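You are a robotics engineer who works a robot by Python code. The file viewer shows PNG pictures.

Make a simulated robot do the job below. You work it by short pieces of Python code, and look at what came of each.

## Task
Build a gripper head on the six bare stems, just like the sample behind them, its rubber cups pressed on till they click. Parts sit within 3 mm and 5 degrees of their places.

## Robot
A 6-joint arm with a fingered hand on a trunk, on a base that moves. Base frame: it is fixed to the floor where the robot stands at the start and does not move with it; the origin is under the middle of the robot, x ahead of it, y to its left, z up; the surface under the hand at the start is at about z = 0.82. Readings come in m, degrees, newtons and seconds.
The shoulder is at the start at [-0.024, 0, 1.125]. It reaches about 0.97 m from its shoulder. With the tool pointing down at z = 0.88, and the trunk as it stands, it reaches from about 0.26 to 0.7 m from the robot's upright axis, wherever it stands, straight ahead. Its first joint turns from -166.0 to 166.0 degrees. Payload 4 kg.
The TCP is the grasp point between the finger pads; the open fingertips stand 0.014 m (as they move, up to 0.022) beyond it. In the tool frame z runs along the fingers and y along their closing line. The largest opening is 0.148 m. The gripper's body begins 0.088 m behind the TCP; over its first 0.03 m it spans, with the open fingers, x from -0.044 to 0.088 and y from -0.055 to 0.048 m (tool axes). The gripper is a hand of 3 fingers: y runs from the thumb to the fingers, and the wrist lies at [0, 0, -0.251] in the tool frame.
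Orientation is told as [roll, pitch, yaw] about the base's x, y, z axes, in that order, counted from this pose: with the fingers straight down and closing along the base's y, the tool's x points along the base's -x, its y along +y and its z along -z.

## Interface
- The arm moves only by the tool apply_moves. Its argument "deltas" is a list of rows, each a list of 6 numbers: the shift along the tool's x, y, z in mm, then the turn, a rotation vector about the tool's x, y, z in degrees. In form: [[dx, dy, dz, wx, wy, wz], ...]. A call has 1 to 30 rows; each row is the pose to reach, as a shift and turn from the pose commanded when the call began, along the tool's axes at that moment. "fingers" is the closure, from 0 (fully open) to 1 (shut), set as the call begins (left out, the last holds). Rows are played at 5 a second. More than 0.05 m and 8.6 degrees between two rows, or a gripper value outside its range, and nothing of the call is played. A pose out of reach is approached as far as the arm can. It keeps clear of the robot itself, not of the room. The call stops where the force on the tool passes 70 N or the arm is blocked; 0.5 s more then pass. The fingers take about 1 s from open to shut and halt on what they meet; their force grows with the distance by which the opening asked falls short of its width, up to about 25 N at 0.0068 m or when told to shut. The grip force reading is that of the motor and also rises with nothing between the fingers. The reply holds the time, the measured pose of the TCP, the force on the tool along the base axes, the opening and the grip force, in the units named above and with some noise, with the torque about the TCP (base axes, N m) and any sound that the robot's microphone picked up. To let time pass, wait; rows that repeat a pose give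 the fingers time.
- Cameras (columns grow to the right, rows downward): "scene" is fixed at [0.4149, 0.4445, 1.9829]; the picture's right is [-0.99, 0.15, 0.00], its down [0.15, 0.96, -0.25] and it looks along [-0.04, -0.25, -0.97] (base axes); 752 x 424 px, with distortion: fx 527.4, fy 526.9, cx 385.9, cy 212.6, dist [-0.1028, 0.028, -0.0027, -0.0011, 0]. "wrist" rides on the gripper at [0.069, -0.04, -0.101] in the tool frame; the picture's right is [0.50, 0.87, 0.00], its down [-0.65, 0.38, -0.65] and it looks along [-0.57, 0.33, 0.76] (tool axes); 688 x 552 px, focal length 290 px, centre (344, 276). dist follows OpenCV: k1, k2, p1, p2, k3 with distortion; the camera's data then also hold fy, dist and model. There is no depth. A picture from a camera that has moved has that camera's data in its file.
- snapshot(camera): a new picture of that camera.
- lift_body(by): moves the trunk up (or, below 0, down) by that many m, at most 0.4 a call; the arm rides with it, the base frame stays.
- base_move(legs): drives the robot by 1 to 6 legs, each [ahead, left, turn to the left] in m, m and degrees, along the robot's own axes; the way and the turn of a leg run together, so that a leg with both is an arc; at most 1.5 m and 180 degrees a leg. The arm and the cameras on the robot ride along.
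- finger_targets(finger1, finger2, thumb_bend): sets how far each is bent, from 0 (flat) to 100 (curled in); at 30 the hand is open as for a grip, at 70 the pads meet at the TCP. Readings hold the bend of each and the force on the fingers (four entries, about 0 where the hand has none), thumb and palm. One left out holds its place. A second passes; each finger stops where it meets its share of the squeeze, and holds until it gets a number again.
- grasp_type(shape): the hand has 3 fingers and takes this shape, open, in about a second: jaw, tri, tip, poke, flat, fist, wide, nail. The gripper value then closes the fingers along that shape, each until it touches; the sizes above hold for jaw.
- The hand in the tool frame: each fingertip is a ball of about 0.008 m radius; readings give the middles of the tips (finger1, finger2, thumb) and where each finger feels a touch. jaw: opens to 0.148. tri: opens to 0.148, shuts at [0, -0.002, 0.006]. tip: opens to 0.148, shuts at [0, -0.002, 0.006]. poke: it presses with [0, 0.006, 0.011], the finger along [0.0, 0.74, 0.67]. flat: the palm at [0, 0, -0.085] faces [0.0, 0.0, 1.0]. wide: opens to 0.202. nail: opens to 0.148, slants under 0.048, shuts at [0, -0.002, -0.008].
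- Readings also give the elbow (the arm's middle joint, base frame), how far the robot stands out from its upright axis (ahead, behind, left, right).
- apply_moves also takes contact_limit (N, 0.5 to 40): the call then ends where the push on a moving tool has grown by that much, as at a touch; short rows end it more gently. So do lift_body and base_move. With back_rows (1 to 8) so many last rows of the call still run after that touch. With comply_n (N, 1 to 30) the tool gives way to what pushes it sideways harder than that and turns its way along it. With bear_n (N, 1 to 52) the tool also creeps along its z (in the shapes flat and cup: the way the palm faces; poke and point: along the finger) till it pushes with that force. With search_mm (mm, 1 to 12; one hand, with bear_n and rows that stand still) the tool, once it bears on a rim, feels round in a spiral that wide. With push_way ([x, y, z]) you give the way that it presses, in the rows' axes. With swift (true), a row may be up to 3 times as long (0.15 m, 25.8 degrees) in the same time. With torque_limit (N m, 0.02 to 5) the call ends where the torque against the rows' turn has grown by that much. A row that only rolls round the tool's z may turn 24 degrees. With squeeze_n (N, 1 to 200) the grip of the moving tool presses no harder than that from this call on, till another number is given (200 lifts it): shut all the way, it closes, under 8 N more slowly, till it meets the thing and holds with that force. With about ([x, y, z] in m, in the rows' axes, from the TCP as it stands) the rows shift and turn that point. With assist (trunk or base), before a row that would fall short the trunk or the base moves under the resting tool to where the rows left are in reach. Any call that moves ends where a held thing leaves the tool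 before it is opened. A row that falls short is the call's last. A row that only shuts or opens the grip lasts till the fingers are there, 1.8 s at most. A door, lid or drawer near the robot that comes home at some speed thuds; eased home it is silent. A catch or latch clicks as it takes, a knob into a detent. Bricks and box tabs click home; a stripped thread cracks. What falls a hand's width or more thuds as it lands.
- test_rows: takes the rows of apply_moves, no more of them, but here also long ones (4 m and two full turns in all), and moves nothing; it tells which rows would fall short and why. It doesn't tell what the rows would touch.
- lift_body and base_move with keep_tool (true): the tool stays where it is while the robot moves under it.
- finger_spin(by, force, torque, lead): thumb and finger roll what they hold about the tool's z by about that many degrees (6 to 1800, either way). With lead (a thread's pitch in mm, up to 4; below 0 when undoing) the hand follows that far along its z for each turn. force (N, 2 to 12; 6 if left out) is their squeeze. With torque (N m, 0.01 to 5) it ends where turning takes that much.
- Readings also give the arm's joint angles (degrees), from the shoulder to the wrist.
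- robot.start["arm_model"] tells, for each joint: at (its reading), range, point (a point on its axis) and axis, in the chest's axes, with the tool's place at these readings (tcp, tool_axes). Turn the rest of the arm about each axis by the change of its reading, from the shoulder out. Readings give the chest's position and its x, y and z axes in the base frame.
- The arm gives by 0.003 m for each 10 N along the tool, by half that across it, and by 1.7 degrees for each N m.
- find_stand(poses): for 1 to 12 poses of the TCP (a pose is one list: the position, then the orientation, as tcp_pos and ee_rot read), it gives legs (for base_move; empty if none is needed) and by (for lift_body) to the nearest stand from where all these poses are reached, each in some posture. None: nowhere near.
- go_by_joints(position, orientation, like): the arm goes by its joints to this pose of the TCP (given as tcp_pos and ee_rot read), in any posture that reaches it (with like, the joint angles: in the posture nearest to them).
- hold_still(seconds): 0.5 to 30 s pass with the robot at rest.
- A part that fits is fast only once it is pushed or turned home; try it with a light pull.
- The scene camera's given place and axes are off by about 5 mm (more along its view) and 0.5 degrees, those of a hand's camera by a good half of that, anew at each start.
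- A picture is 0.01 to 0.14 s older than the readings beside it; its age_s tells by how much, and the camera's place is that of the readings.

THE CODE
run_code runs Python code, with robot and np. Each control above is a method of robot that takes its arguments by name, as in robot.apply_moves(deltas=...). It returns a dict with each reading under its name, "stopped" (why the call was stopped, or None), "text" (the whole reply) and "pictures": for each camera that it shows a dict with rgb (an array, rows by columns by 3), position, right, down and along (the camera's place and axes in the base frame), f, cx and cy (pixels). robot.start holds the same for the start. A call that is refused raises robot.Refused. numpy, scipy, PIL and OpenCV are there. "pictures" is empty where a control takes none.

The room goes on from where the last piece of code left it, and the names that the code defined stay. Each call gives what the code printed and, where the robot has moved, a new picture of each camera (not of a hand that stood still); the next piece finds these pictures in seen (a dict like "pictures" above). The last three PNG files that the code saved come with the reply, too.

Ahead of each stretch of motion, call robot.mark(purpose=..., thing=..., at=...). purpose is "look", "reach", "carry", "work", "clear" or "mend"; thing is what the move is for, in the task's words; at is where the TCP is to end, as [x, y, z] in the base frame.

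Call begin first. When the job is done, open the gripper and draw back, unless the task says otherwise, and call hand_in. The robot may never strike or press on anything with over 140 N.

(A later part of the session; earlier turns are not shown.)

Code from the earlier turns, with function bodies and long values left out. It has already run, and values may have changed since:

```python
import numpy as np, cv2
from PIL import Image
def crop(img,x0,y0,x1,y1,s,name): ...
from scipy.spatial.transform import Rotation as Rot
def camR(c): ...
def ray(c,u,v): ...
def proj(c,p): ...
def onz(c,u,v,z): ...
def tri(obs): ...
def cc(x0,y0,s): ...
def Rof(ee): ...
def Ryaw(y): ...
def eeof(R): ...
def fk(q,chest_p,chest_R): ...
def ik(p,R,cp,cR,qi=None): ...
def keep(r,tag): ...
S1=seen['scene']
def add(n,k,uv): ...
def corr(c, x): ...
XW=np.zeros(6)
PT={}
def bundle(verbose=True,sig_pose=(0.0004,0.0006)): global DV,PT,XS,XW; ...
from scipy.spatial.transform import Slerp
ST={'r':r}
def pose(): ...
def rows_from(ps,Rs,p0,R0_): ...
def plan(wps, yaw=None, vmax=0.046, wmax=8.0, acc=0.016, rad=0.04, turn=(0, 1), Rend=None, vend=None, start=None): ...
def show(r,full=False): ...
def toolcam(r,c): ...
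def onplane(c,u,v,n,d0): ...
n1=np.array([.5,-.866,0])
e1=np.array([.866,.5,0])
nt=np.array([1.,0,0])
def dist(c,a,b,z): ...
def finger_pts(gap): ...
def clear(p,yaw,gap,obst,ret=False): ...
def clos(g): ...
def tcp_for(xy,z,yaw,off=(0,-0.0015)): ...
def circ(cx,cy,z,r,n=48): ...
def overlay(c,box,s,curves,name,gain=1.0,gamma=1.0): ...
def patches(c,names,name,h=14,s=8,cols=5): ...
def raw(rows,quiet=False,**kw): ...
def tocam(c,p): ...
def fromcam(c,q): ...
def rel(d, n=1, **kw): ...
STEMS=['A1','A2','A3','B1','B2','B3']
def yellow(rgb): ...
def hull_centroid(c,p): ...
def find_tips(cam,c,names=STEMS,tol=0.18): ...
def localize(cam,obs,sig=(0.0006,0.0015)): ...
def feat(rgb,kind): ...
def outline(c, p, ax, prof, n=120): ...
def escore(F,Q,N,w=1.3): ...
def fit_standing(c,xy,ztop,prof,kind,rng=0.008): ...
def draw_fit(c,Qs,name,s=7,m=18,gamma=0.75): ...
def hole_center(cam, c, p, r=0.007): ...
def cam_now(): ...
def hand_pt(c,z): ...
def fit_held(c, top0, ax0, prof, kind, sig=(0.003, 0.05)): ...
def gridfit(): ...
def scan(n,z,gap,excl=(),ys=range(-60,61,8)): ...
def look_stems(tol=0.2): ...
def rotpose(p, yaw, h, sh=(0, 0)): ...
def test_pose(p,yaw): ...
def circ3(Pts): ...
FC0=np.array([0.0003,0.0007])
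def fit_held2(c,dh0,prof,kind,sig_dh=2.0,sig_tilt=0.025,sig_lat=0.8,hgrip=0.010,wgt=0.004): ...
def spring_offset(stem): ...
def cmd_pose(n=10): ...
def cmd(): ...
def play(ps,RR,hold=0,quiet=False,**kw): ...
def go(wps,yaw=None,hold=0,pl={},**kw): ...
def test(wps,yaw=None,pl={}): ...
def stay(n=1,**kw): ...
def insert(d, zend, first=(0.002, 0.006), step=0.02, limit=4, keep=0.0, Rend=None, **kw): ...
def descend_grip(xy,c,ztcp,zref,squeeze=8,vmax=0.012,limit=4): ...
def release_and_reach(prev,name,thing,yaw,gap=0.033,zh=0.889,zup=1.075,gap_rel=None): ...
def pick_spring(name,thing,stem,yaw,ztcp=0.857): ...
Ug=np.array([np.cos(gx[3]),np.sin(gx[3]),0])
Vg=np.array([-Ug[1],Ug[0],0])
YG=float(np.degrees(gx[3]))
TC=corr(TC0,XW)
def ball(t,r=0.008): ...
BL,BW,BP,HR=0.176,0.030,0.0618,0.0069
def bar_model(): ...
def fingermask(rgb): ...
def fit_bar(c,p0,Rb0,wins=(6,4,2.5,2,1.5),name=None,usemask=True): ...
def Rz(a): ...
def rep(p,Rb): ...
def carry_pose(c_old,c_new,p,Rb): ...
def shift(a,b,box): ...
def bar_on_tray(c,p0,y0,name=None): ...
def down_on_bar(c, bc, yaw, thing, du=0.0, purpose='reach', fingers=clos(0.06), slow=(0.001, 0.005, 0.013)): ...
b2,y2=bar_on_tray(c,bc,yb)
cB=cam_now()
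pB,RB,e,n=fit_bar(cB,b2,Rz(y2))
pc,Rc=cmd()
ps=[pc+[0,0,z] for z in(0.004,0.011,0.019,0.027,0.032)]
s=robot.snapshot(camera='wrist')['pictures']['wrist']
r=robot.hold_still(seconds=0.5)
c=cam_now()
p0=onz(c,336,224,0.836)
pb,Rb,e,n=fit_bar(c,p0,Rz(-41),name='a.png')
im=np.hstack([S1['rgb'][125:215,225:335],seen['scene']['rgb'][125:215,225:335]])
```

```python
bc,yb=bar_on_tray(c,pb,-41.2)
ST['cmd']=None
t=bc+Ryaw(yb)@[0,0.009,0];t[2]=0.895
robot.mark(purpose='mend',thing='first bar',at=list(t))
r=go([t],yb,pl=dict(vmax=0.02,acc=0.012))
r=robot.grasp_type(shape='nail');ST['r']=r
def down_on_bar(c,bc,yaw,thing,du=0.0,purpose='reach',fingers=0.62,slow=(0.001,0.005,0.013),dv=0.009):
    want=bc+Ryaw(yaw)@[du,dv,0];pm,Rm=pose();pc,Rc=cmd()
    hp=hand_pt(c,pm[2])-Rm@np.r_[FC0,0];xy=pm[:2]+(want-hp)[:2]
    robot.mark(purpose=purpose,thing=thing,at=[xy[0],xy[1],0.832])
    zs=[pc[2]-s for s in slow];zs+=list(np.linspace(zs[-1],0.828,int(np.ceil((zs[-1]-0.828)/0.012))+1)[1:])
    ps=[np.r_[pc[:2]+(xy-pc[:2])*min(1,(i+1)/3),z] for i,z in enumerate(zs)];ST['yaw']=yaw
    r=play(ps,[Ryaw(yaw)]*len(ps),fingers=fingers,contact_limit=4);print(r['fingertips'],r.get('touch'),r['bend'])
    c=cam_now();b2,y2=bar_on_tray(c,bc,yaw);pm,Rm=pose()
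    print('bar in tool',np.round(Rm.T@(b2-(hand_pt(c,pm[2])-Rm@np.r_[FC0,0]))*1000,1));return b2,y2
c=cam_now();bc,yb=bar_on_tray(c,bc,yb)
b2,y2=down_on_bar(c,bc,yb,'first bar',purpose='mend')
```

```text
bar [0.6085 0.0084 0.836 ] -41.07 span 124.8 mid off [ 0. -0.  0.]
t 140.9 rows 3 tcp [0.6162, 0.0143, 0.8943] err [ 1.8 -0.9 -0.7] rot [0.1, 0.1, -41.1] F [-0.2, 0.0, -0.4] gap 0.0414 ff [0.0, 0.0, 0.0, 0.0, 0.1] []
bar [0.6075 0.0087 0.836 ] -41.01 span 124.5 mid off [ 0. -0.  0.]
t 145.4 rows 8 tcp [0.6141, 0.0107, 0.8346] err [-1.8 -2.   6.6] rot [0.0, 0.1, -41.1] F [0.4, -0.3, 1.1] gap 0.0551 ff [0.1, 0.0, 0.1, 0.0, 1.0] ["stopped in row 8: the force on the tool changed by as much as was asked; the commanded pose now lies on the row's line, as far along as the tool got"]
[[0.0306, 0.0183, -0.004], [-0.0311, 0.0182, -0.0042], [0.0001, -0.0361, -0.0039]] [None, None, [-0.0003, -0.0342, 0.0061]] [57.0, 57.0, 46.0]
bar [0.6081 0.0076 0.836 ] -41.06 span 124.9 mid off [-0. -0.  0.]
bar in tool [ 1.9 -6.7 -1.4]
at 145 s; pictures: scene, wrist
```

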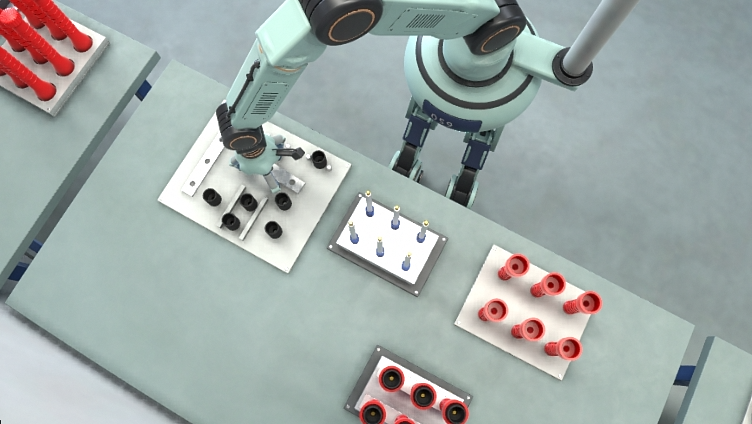

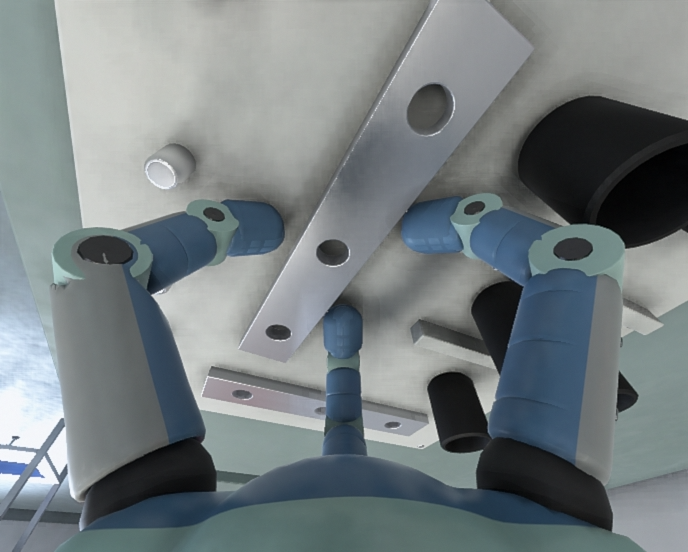

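```python
def shut_on_bar(zend=0.8268,squeeze=9):
    pc,Rc=cmd();Rt=Ryaw(ST['yaw'])
    zs=[pc[2]-0.0025,(pc[2]-0.0025+zend)/2,zend]+[zend]*4
    r=play([np.r_[pc[:2],z] for z in zs],[Rt]*len(zs),fingers=1.0,squeeze_n=squeeze);print(r['fingertips'],r.get('touch'),r['grip_force']);return r
r=shut_on_bar()
cB=cam_now();pB,RB,e,n=fit_bar(cB,b2,Rz(y2));print('on tray',rep(pB,RB),e,n)
```

```text
t 147.2 rows 7 tcp [0.6181, 0.0132, 0.8301] err [2.3 1.  3.3] rot [-0.1, 0.1, -40.9] F [1.2, 1.4, 7.2] gap 0.0331 ff [3.1, 0.7, 0.0, 0.1, 10.6] ['mean force: [1.03, 1.17, 7.39]']
[[0.0146, 0.011, -0.0066], [-0.0163, 0.0101, -0.0084], [0.0007, -0.0331, -0.0072]] [[0.0132, 0.0034, -0.0036], [-0.0162, 0.0027, -0.0071], [0.0002, -0.0281, -0.0014]] 0.1
on tray (array([0.6067, 0.0057, 0.8361]), array([ -1.8 ,  -0.18, -41.22])) 0.2232436425013307 188
at 147 s; pictures: scene, wrist
```

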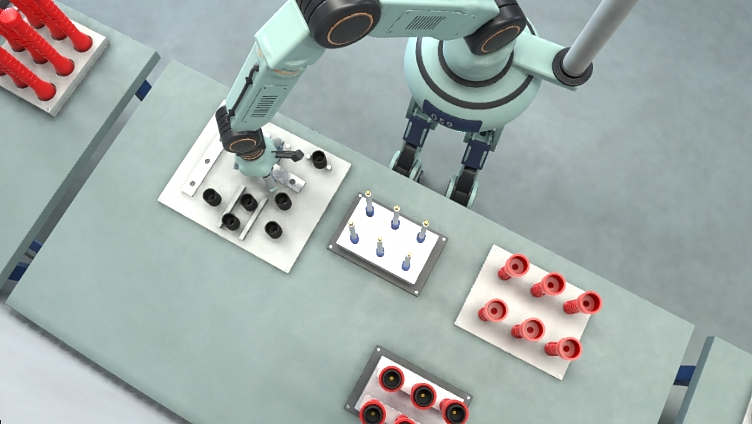

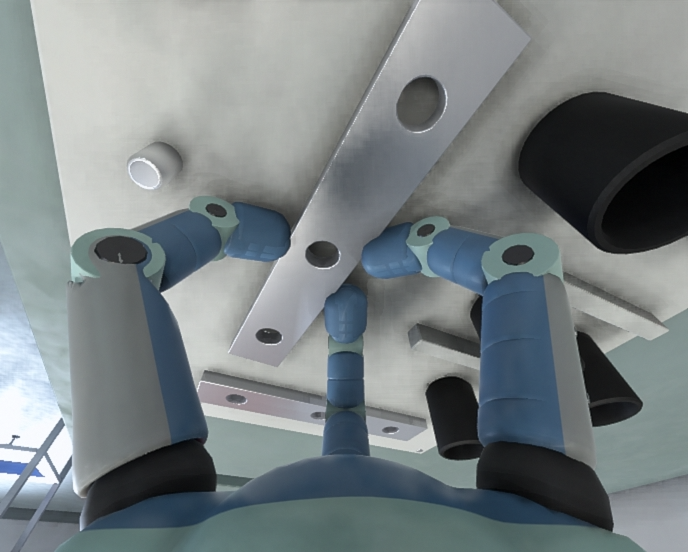

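```python
pc,Rc=cmd();t=pc.copy();t[2]=0.8290
r=play([t]*3,[Rc]*3);print(r['fingertips'],r.get('touch'),r['grip_force'])
```

```text
t 148.3 rows 3 tcp [0.6167, 0.0121, 0.83] err [ 0.9 -0.1  1. ] rot [0.0, 0.2, -40.9] F [0.2, -0.8, 2.9] gap 0.0296 ff [7.7, 3.2, 0.0, 0.0, 12.9] ['mean force: [0.69, 0.39, 3.42]']
[[0.0049, 0.0082, -0.0074], [-0.0104, 0.007, -0.0112], [0.0001, -0.0336, -0.007]] [[0.0026, 0.0022, -0.003], [-0.0075, 0.0015, -0.0039], [-0.0001, -0.0291, -0.0041]] 9.0
at 148 s; pictures: scene, wrist
```

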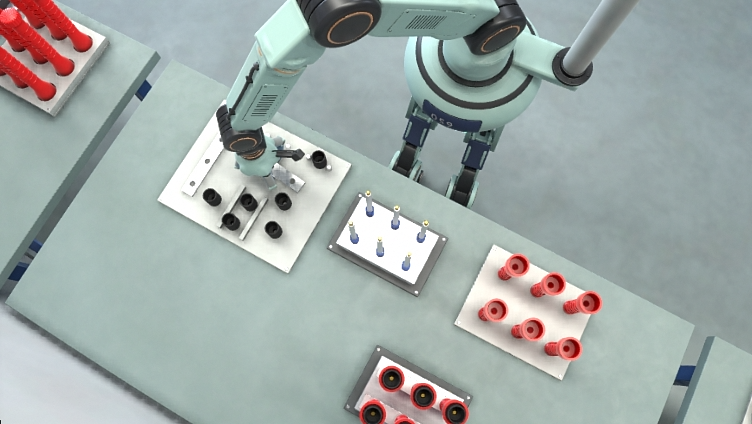

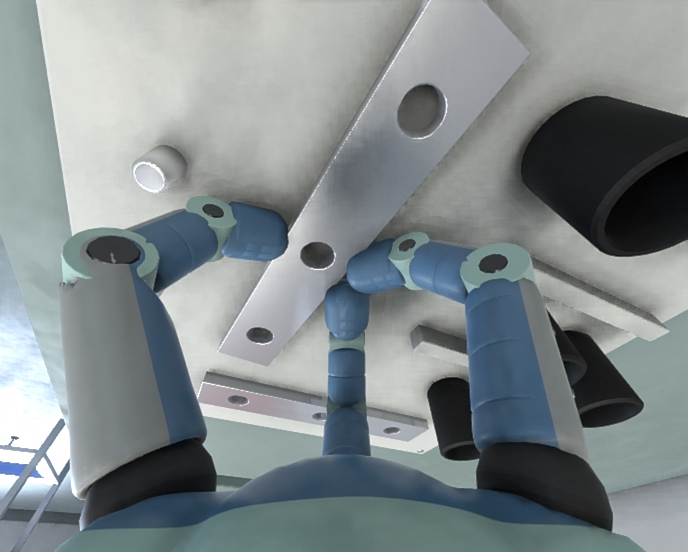

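```python
cB=cam_now();pB,RB,e,n=fit_bar(cB,*carry_pose(cB,cB,pB,RB),wins=(8,6,4,2.5,2,1.5));print('on tray',rep(pB,RB),e,n)
pc,Rc=cmd()
robot.mark(purpose='carry',thing='first bar',at=[pc[0],pc[1],0.862])
ps=[pc+[0,0,z] for z in(0.004,0.011,0.019,0.027,0.032)]
r=play(ps,[Rc]*5);print(r['fingertips'],r.get('touch'),r['grip_force'],r['wrist_torque'])
c=cam_now();print('if rigid',rep(*carry_pose(cB,c,pB,RB)))
pb,Rb,e,n=fit_bar(c,*carry_pose(cB,c,pB,RB),wins=(8,6,4,2.5,2,1.5),name='a.png');print(rep(pb,Rb),e,n);cA=c
```

```text
on tray (array([0.6052, 0.0048, 0.8366]), array([ -2.09,  -0.19, -43.68])) 0.23056508697795056 186
t 149.7 rows 5 tcp [0.6161, 0.0112, 0.8611] err [ 0.3 -1.   0.1] rot [0.2, 0.1, -41.0] F [-0.7, -0.3, -1.6] gap 0.0292 ff [7.9, 4.6, 0.0, 0.1, 11.4] []
[[0.0042, 0.0082, -0.0082], [-0.0113, 0.0072, -0.0102], [0.0001, -0.0333, -0.0054]] [[0.0002, 0.0027, -0.0017], [-0.0067, 0.0022, -0.004], [-0.0003, -0.0292, -0.0061]] 8.8 [0.01, -0.04, 0.03]
if rigid (array([0.6065, 0.0032, 0.8682]), array([ -1.92,  -0.21, -43.78]))
(array([0.6067, 0.0031, 0.8666]), array([ -2.67,  -3.98, -44.95])) 0.27884959372545015 186
at 150 s; pictures: scene, wrist, a.png
```

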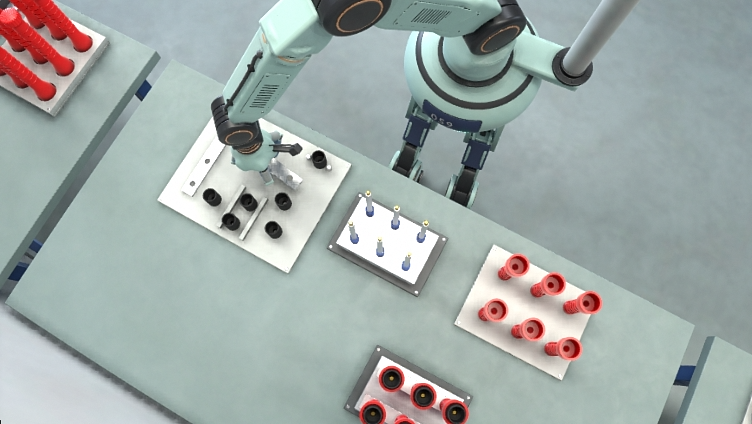

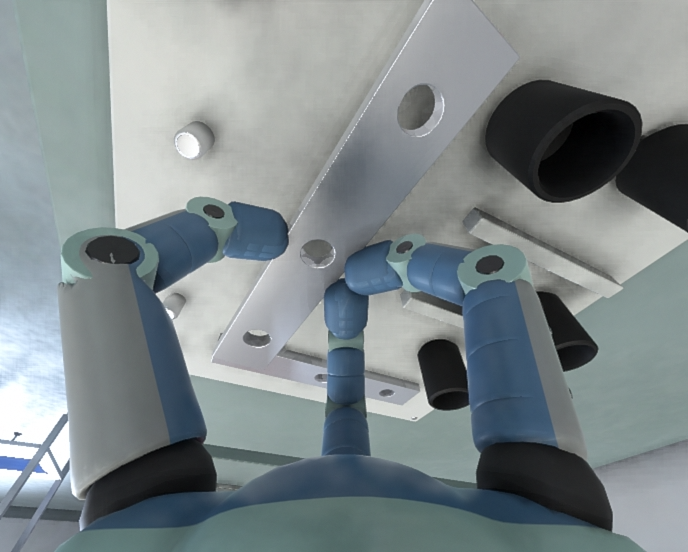

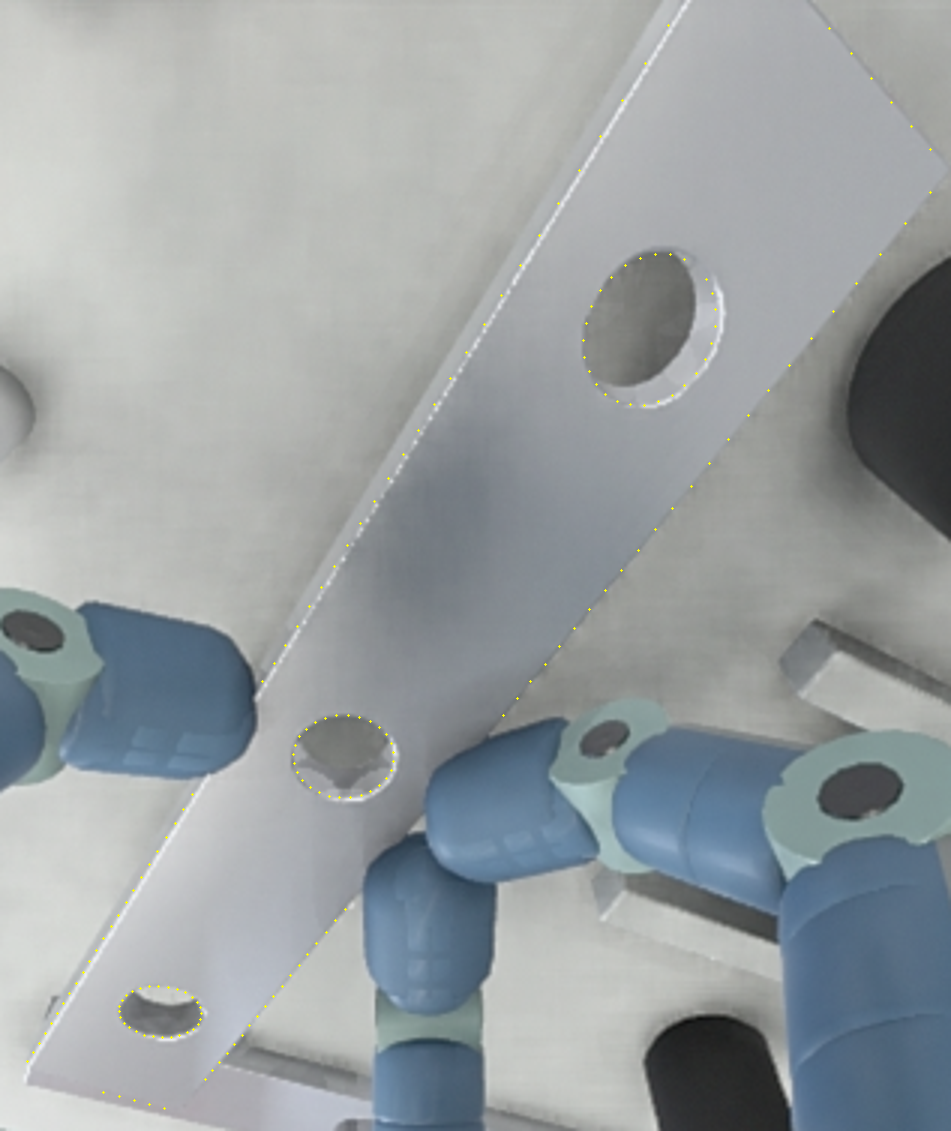

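```python
ROLLB=Rot.from_euler('x',2.0,degrees=True).as_matrix()   # the fit reads a flat bar 2 degrees low
def hand_for_bar(pb,Rb,stem,ztop):
    pm,Rm=pose();Rbt=Rz(YG);Rr=Rbt@(Rb@ROLLB).T;Rn=Rr@Rm
    pn=np.r_[PT[stem][:2],ztop]-Rr@(pb-pm);return pn,Rn
pn,Rn=hand_for_bar(pb,Rb,'A2',1.043);print(pn,eeof(Rn));yn=float(eeof(Rn)[2])
pc,Rc=cmd()
wp=[[pc[0],pc[1],1.07],[pn[0],pn[1],1.07],pn];pl=dict(rad=[0.09,0.025],turn=(0.2,0.8),acc=0.009,vmax=0.04,Rend=Rn)
if test(wp,yn,pl):
    robot.mark(purpose='carry',thing='first bar',at=list(pn))
    r=go(wp,yn,pl=pl);print(r['fingertips'],r.get('touch'))
c=look_stems();p_,R_=carry_pose(cA,c,pb,Rb);print('if rigid',rep(p_,R_))
pb2,Rb2,e,n=fit_bar(c,p_,R_,wins=(8,6,4,2.5,2,1.5),name='a.png');print(rep(pb2,Rb2),e,n)
```

```text
[0.3538 0.2015 1.0375] [  1.1403   4.0213 -32.7203]
17 every row is in reach
t 153.6 rows 17 tcp [0.3525, 0.2011, 1.039] err [-1.3 -0.4  1.5] rot [1.2, 4.0, -32.7] F [0.0, 0.4, -1.0] gap 0.0288 ff [7.6, 5.2, 0.1, 0.0, 12.2] []
[[0.0044, 0.0074, -0.0075], [-0.0105, 0.0071, -0.0101], [0.0003, -0.0338, -0.0073]] [[0.0018, 0.0002, -0.0007], [-0.0081, 0.0013, -0.0037], [-0.0001, -0.0292, -0.006]]
tips {'B3': array([0.1, 0. ])} cam corr [ 0.1 -0.8 -0.3]
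if rigid (array([0.3445, 0.1907, 1.0443]), array([ -2.01,  -0.05, -36.71]))
(array([0.344 , 0.1905, 1.0441]), array([ -4.14,  -0.21, -36.09])) 0.24195227149264759 192
at 154 s; pictures: scene, wrist, a.png
```

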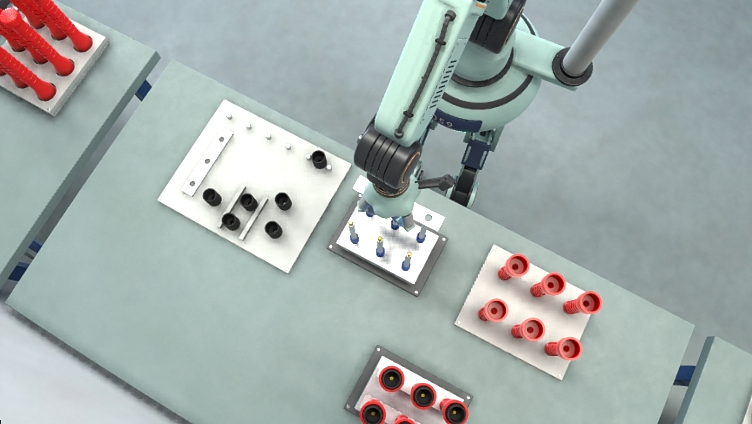

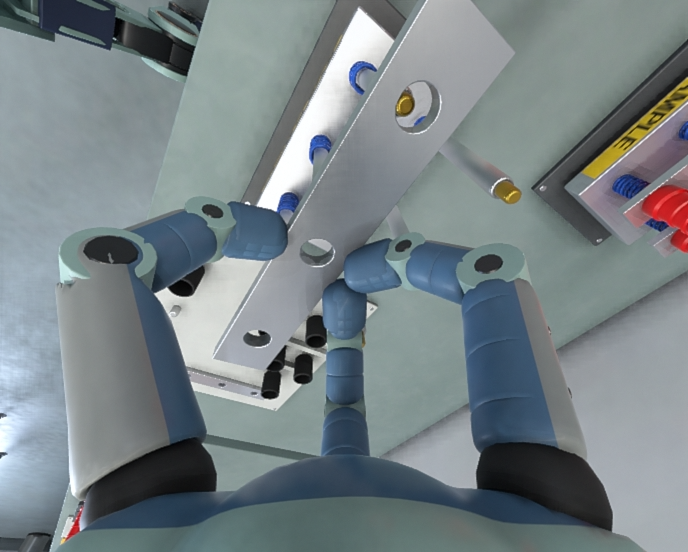

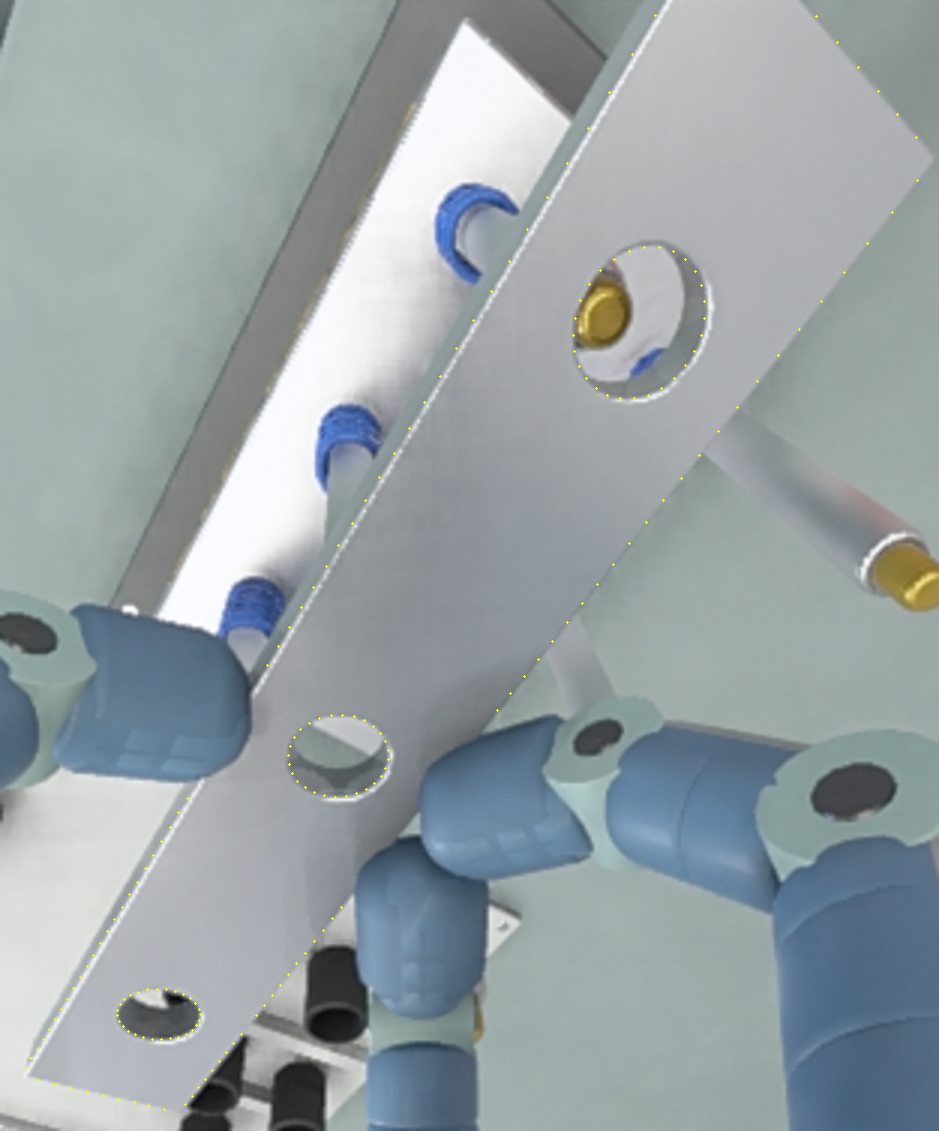

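```python
cam=robot.snapshot(camera='wrist')['pictures']['wrist'];c0=corr(cam,XW)
print('A3 predicted',proj(c,PT['A3']),'hull',hull_centroid(c,PT['A3'])[0])
o=find_tips(cam,c0,tol=0.35);print(o)
def bar_err(c,pb,Rb,stem):
    Rt=Rb@ROLLB;out=[]
    for s in(-BP,0,BP): out.append(pb+Rt@[s,0,-0.004]-(PT[stem]+Ug*s))
    out=np.array(out);print('hole-stem (U,V,z) mm',np.round(np.stack([out@Ug,out@Vg,out[:,2]],1)*1000,1).tolist());return out
bar_err(c,pb2,Rb2,'A2')
def move_bar(pb,Rb,stem,ztop,keep=0.6,n=4,limit=4,level=True):
    pn,Rn=hand_for_bar(pb,Rb,stem,ztop);pm,Rm=pose();pc,Rc=cmd();pn=pn-keep*(pm-pc)
    sl=Slerp([0,1],Rot.from_matrix([Rc,Rn]));ps=[];RR=[]
    for i in range(n):
        f=min(1,(i+1)/2);g=((i+1)/n)**1.3;ps.append(np.r_[pc[:2]+(pn-pc)[:2]*f,pc[2]+(pn-pc)[2]*g]);RR.append(sl(f).as_matrix())
    ST['yaw']=float(eeof(Rn)[2]);return play(ps,RR,contact_limit=limit)
cA=c;r=move_bar(pb2,Rb2,'A2',1.0215)
c=look_stems();p_,R_=carry_pose(cA,c,pb2,Rb2)
pb2,Rb2,e,n=fit_bar(c,p_,R_,wins=(4,2.5,2,1.5));print(rep(pb2,Rb2),e,n);bar_err(c,pb2,Rb2,'A2');cA=c
overlay(c,(230,60,470,370),4,[(circ(*PT[k],0.0036),'red') for k in('A1','A2','A3')],'a.png')
```

```text
A3 predicted [405.103  104.7979] hull [402.0327 102.4659]
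{'A3': (array([407.5589, 106.4833]), np.float64(0.7238568322030566)), '_bad': [('B1', np.float64(0.06))], 'B3': (array([513.2263, 196.6269]), np.float64(1.1028686975308046))}
hole-stem (U,V,z) mm [[-0.6, -3.0, 19.5], [-0.6, -2.3, 19.7], [-0.7, -1.6, 19.9]]
t 154.9 rows 4 tcp [0.3556, 0.203, 1.0158] err [ 0.3  0.3 -0.2] rot [3.1, 4.1, -32.9] F [0.3, 0.4, -0.3] gap 0.0288 ff [7.6, 5.2, 0.0, 0.0, 12.2] []
tips {'A3': array([0.1, 0.1]), 'B2': array([-0. ,  0.4]), 'B3': array([-0.2, -0.8])} cam corr [-0.2  0.   0.3]
(array([0.3458, 0.1922, 1.02  ]), array([ -2.4 ,   0.12, -36.47])) 0.24834304407145139 193
hole-stem (U,V,z) mm [[-0.3, -0.0, -4.3], [-0.3, 0.2, -4.4], [-0.3, 0.5, -4.6]]
at 155 s; pictures: scene, wrist, a.png
```

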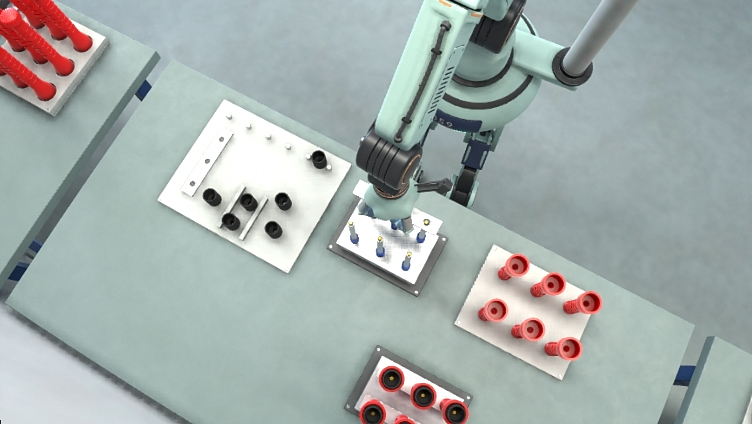

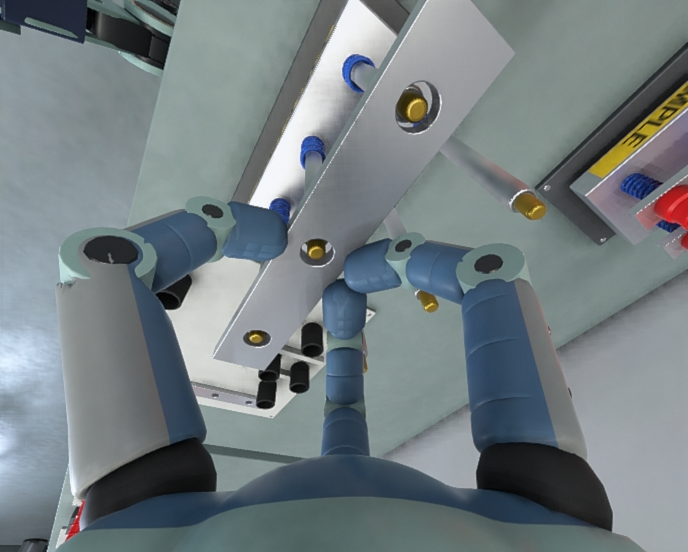

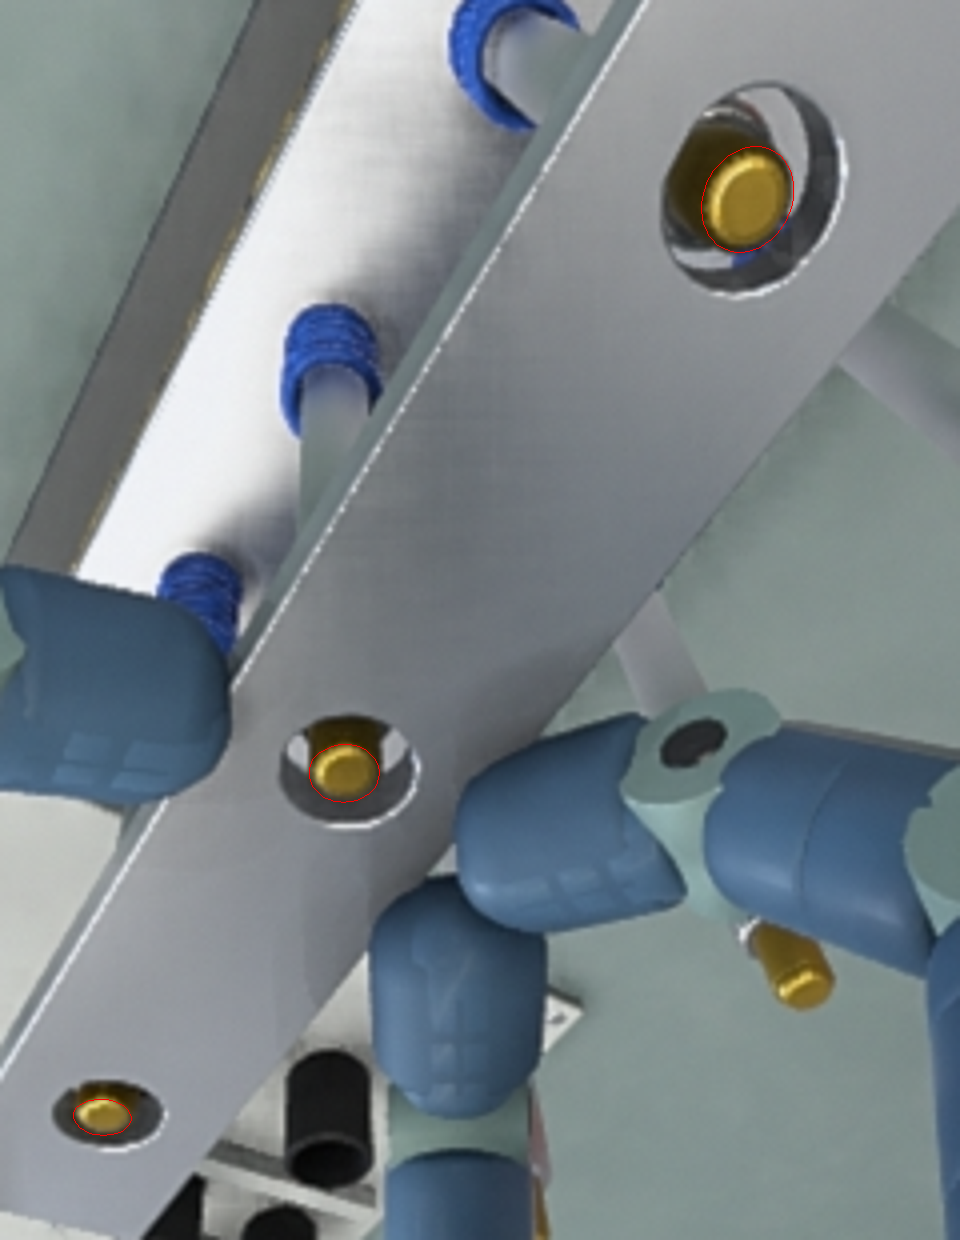

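```python
print('camera above tcp',c['position'][2]-pose()[0][2])
pc,Rc=cmd()
robot.mark(purpose='carry',thing='first bar',at=[pc[0],pc[1],0.951])
r=insert([0.0001,-0.0003],0.951,first=(0.002,0.006),step=0.015,keep=0.7,Rend=Rc)
print(r['fingertips'],r.get('touch'))
```

```text
camera above tcp 0.10419598644673655
t 158.1 rows 6 tcp [0.3538, 0.2022, 0.9498] err [-1.7 -0.3 -1.2] rot [3.0, 3.9, -33.0] F [0.6, 0.4, -0.8] gap 0.0288 ff [7.6, 5.1, 0.0, 0.0, 12.4] []
[[0.0044, 0.0074, -0.0075], [-0.0105, 0.0071, -0.0101], [0.0003, -0.0338, -0.0073]] [[0.0023, 0.0008, -0.0016], [-0.0094, 0.0007, -0.0031], [0.0, -0.0284, -0.0061]]
at 158 s; pictures: scene, wrist
```

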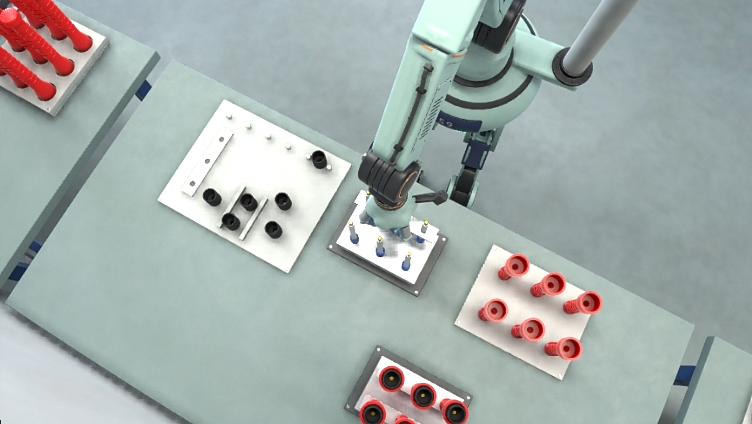

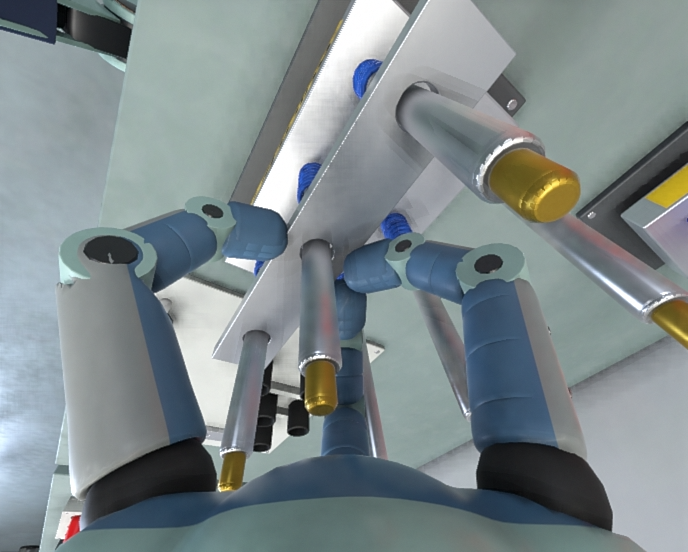

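```python
def stems_vs_fingers(p,R,zt=-0.047):
    for n in STEMS:
        a=R.T@(PT[n]-p);dz=R.T@np.array([0,0,-1.]);q=a+dz*(zt-a[2])/dz[2];s=''
        for nm,ang in(('f1',30),('f2',150),('th',-90)):
            e=np.array([np.cos(np.radians(ang)),np.sin(np.radians(ang))]);rr=q[:2]@e;lat=q[0]*e[1]-q[1]*e[0]
            if rr>0.02 and abs(lat)<0.04: s+=' %s r=%.0f lat=%.0f'%(nm,rr*1000,lat*1000)
        print(n,'tip z_tool %.0f'%(a[2]*1000),s)
stems_vs_fingers(*pose())
for nm,uv,off in [('f1 mj c=.61',(572,248),.011),('f1 mj c=.655',(575,249),.011)]:
    p=onplane(TC,*uv,n1,off);print(nm,'r %.1f z %.1f'%(p@e1*1000,p[2]*1000))
for nm,uv,off in [('th mj c=.61',(102,249),.011),('th mj c=.655',(117,249),.011),('th mj now',(111,250),.011),('th outer now',(60,255),.011)]:
    p=onplane(TC,*uv,nt,off);print(nm,'r %.1f z %.1f'%(-p[1]*1000,p[2]*1000))
```

```text
A1 tip z_tool -75 
A2 tip z_tool -71 
A3 tip z_tool -67  f1 r=54 lat=39
B1 tip z_tool -72  f2 r=80 lat=15
B2 tip z_tool -68 
B3 tip z_tool -63  f1 r=84 lat=-22
f1 mj c=.61 r 66.1 z -48.6
f1 mj c=.655 r 66.4 z -49.2
th mj c=.61 r 68.2 z -49.6
th mj c=.655 r 66.0 z -48.1
th mj now r 66.7 z -49.0
th outer now r 72.7 z -54.8
at 158 s; pictures: none, as the robot has not moved
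```

```python
pc,Rc=cmd()
robot.mark(purpose='clear',thing='first bar',at=[pc[0],pc[1],1.05])
t=pc-Vg*0.003;R1=Rz(-2.5)@Rc
r=play([t,t],[R1,R1],fingers=0.63);print(r['fingertips'],r.get('touch'));ST['yaw']=float(eeof(R1)[2])
cam=robot.snapshot(camera='wrist')['pictures']['wrist'];Image.fromarray(cam['rgb']).save('a.png')
```

```text
t 158.9 rows 2 tcp [0.3525, 0.2005, 0.9498] err [-1.2  0.4 -1.2] rot [3.1, 4.0, -35.4] F [0.7, -0.7, -0.3] gap 0.0404 ff [0.0, 0.1, 0.0, 0.0, 0.0] []
[[0.0155, 0.0135, -0.0086], [-0.0219, 0.013, -0.0071], [0.0001, -0.0424, 0.0022]] None
at 159 s; pictures: scene, wrist, a.png
```

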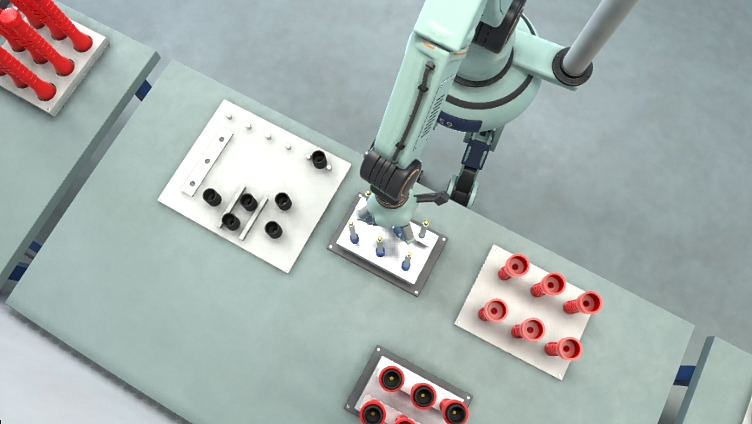

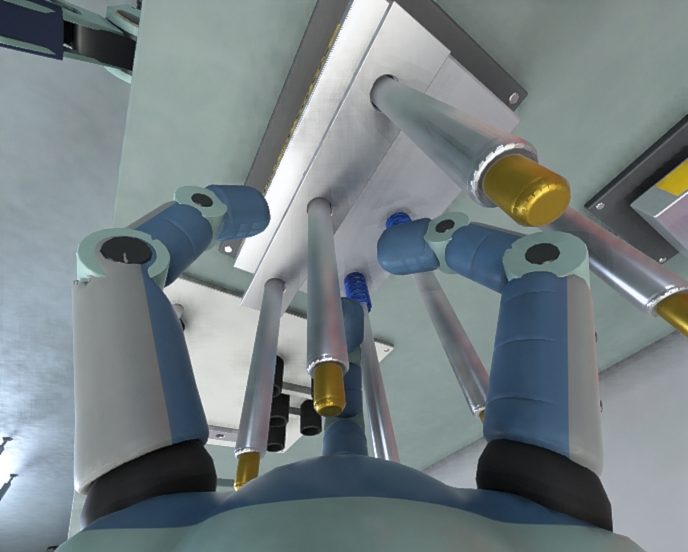

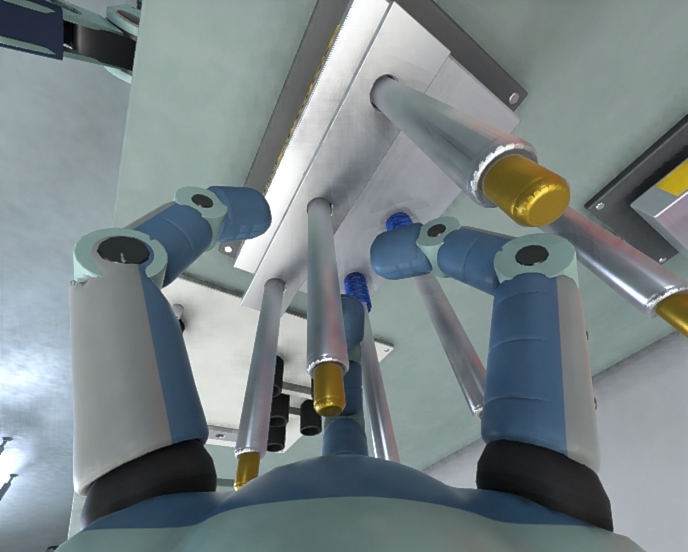

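```python
c=cam_now();p_,R_,e,n=fit_bar(c,np.r_[PT['A2'][:2],0.905],Rz(YG),wins=(5,4,2.5,2,1.5),name='a.png');print('bar 1 seated?',rep(p_,R_),e,n)
pc,Rc=cmd();y2b=53.3-180
bc2=np.array([0.7522,-0.0306,0.836]);t=bc2+Ryaw(y2b)@[0,0.009,0];t[2]=0.878
wp=[[pc[0],pc[1],1.085],[t[0],t[1],1.03],t];pl=dict(rad=[0.03,0.09],turn=(0.17,0.88),acc=0.011)
if test(wp,y2b,pl):
    robot.mark(purpose='reach',thing='second bar',at=list(t))
    r=go(wp,y2b,pl=pl);print(r['fingertips'])
```

```text
bar 1 seated? (array([0.3465, 0.1925, 0.9089]), array([  0.29,  -0.26, -36.37])) 0.2339980141257261 175
20 every row is in reach
t 163.4 rows 20 tcp [0.7601, -0.0366, 0.8768] err [ 0.7 -0.6 -1.2] rot [0.1, -0.1, -126.7] F [-0.3, 0.4, -0.3] gap 0.0549 ff [0.0, 0.0, 0.0, 0.0, 0.0] []
[[0.0304, 0.0184, -0.0037], [-0.0302, 0.0177, -0.0041], [0.0, -0.0362, -0.0036]]
at 163 s; pictures: scene, wrist, a.png
```

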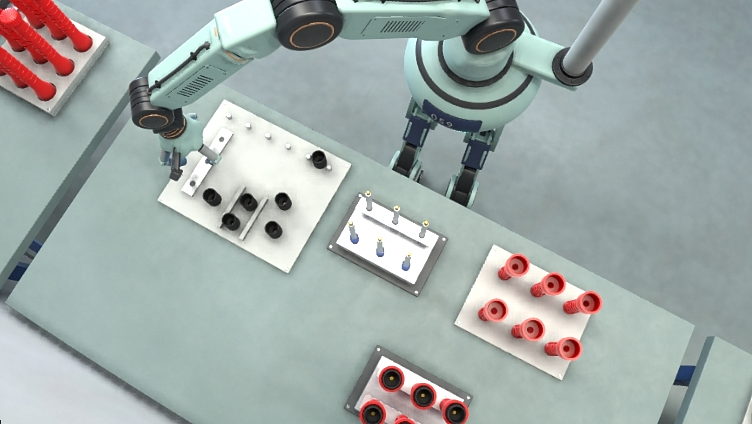

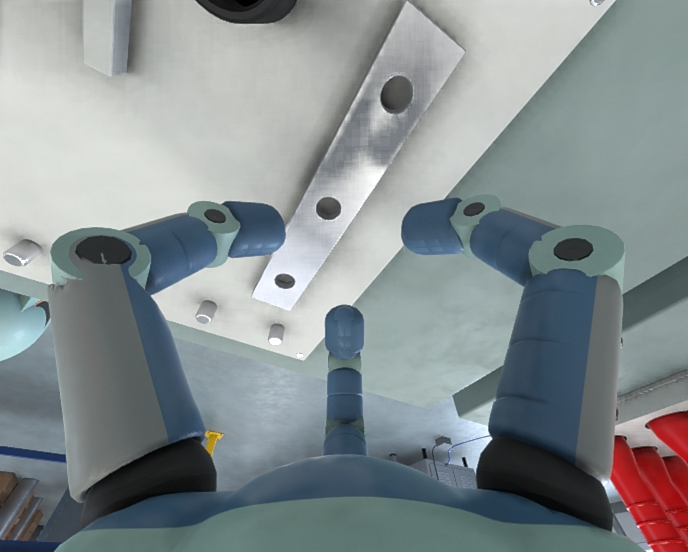

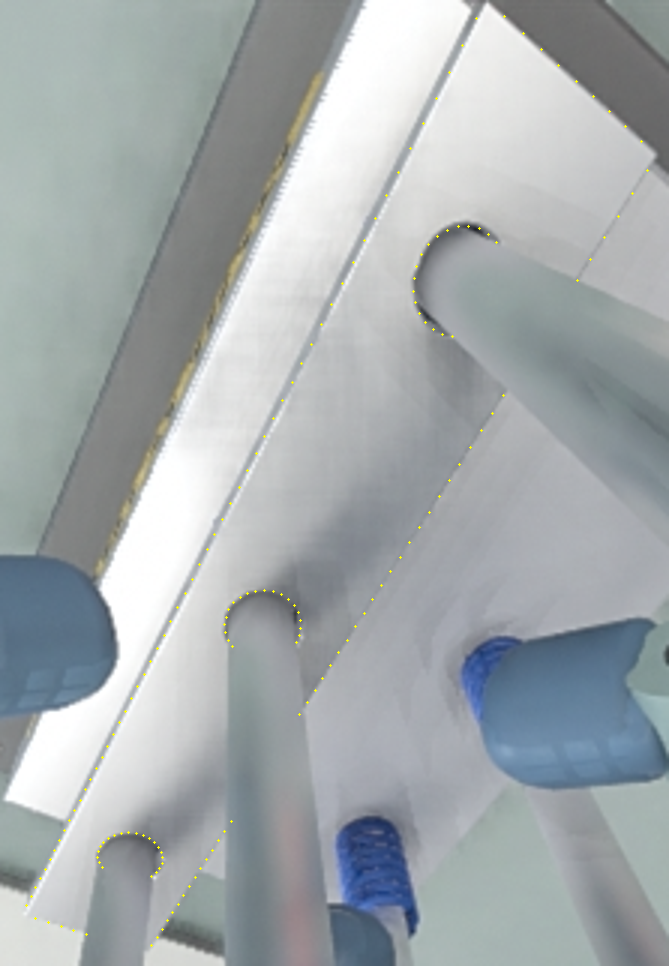

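```python
c=cam_now();bc,yb=bar_on_tray(c,bc2,y2b)
b2,y2=down_on_bar(c,bc,yb,'second bar',fingers=0.62,slow=(0.006,),dv=0.009)
pm,Rm=pose()
if pm[2]<0.8365:
    pc,Rc=cmd();Rt=Ryaw(ST['yaw']);zs=[pc[2]-0.0025,(pc[2]-0.0025+0.8272)/2,0.8272,0.8272,0.8272,0.828,0.829,0.829,0.829,0.829]
    r=play([np.r_[pc[:2],z] for z in zs],[Rt]*len(zs),fingers=1.0,squeeze_n=9);print(r['fingertips'],r.get('touch'),r['grip_force'])
    cB=cam_now();pB,RB,e,n=fit_bar(cB,b2,Rz(y2),wins=(10,8,6,4,2.5,2,1.5));print('on tray',rep(pB,RB),e,n)
```

```text
bar [ 0.7521 -0.0299  0.836 ] -126.77 span 124.0 mid off [-0.  0.  0.]
t 166.1 rows 5 tcp [0.7592, -0.039, 0.8335] err [-0.4 -0.2  5.5] rot [0.1, 0.0, -126.7] F [0.4, 0.5, 0.7] gap 0.0551 ff [0.0, 0.1, 0.1, 0.1, 1.3] ["stopped in row 5: the force on the tool changed by as much as was asked; the commanded pose now lies on the row's line, as far along as the tool got"]
[[0.0318, 0.0178, -0.003], [-0.0309, 0.0181, -0.0033], [0.0001, -0.0354, -0.0027]] [None, None, [0.0008, -0.0347, 0.0054]] [57.0, 57.0, 46.0]
bar [ 0.7519 -0.0307  0.836 ] -127.46 span 122.4 mid off [-0.1  0.6  0. ]
bar in tool [-0.1 -9.4 -2.5]
t 168.5 rows 10 tcp [0.7603, -0.0393, 0.8316] err [ 0.9 -0.6  2.6] rot [-0.1, 0.0, -126.6] F [2.3, -1.3, 6.7] gap 0.0279 ff [0.5, 4.2, 0.0, 0.0, 8.0] ['mean force: [1.71, -1.43, 6.62]']
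[[0.0118, 0.0067, -0.0087], [-0.0075, 0.0078, -0.0064], [0.0007, -0.035, -0.0048]] [[0.0117, 0.0007, -0.0055], [-0.006, 0.0007, -0.0017], [-0.0004, -0.0309, -0.0012]] 7.3
on tray (array([ 0.7489, -0.0289,  0.8362]), array([  -1.89,   -0.18, -126.17])) 0.23537076067757629 186
at 168 s; pictures: scene, wrist
```

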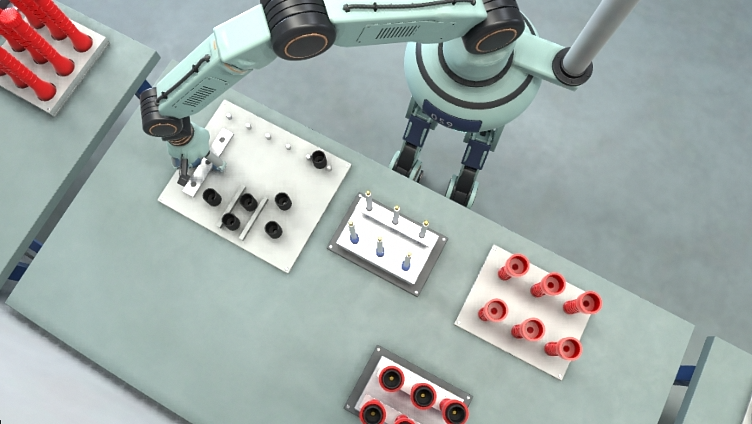

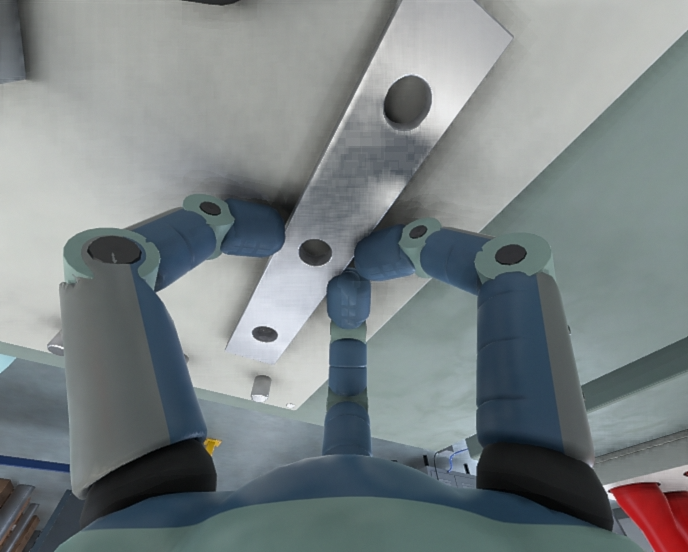

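```python
pc,Rc=cmd();t=pc.copy();t[2]=0.8303
r=play([t]*3,[Rc]*3);print(r['fingertips'],r.get('touch'),r['grip_force'])
```

```text
t 169.2 rows 3 tcp [0.7603, -0.04, 0.8288] err [ 0.9 -1.3 -1.5] rot [0.0, -0.1, -126.6] F [-0.6, -0.2, 1.4] gap 0.0279 ff [7.0, 8.0, 0.0, 0.0, 13.1] ['mean force: [-0.52, -0.25, 1.27]']
[[0.0073, 0.0066, -0.009], [-0.0047, 0.0068, -0.0088], [0.0004, -0.0354, -0.0059]] [[0.0046, 0.002, -0.0049], [-0.0018, 0.0024, -0.004], [0.0002, -0.0304, -0.0048]] 8.9
at 169 s; pictures: scene, wrist
```

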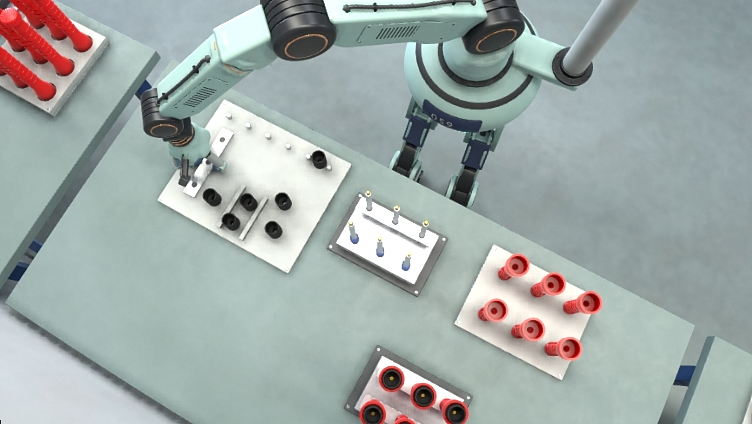

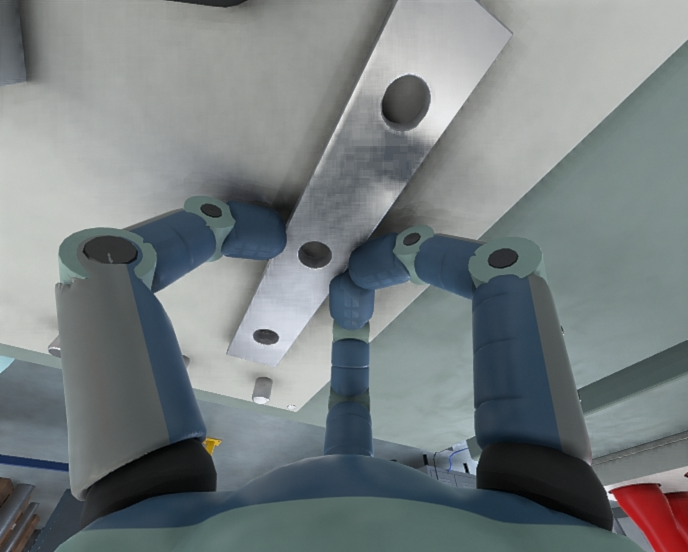

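```python
cB=cam_now();pB,RB,e,n=fit_bar(cB,pB,RB,wins=(8,6,4,2.5,2,1.5));print('on tray',rep(pB,RB),e,n)
pc,Rc=cmd()
robot.mark(purpose='carry',thing='second bar',at=[pc[0],pc[1],0.862])
ps=[pc+[0,0,z] for z in(0.004,0.011,0.019,0.027,0.032)]
r=play(ps,[Rc]*5);print(r['fingertips'],r.get('touch'),r['grip_force'],r['wrist_torque'])
c=cam_now();print('if rigid',rep(*carry_pose(cB,c,pB,RB)))
pb,Rb,e,n=fit_bar(c,*carry_pose(cB,c,pB,RB),wins=(8,6,4,2.5,2,1.5),name='a.png');print(rep(pb,Rb),e,n);cA=c
pn,Rn=hand_for_bar(pb,Rb,'B2',1.043);print(pn,eeof(Rn))
```

```text
on tray (array([ 0.7483, -0.0291,  0.8353]), array([  -2.01,   -0.1 , -125.37])) 0.23782431706001983 185
t 170.7 rows 5 tcp [0.7603, -0.0391, 0.8616] err [ 0.9 -0.4 -0.7] rot [0.2, -0.1, -126.7] F [-0.7, 0.0, 0.0] gap 0.0273 ff [7.6, 8.6, 0.0, 0.0, 12.6] []
[[0.0073, 0.0066, -0.009], [-0.0047, 0.0068, -0.0088], [0.0004, -0.0354, -0.0059]] [[0.005, 0.0024, -0.0042], [-0.0023, 0.0023, -0.0035], [0.0001, -0.03, -0.0062]] 8.5 [-0.02, 0.0, 0.03]
if rigid (array([ 0.7479, -0.0293,  0.8672]), array([  -1.9 ,   -0.17, -125.47]))
(array([ 0.748 , -0.0289,  0.8672]), array([  -3.79,    0.34, -125.62])) 0.2732125510260731 186
[0.3969 0.2583 1.0379] [  1.9961  -0.4095 -37.821 ]
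at 171 s; pictures: scene, wrist, a.png
```

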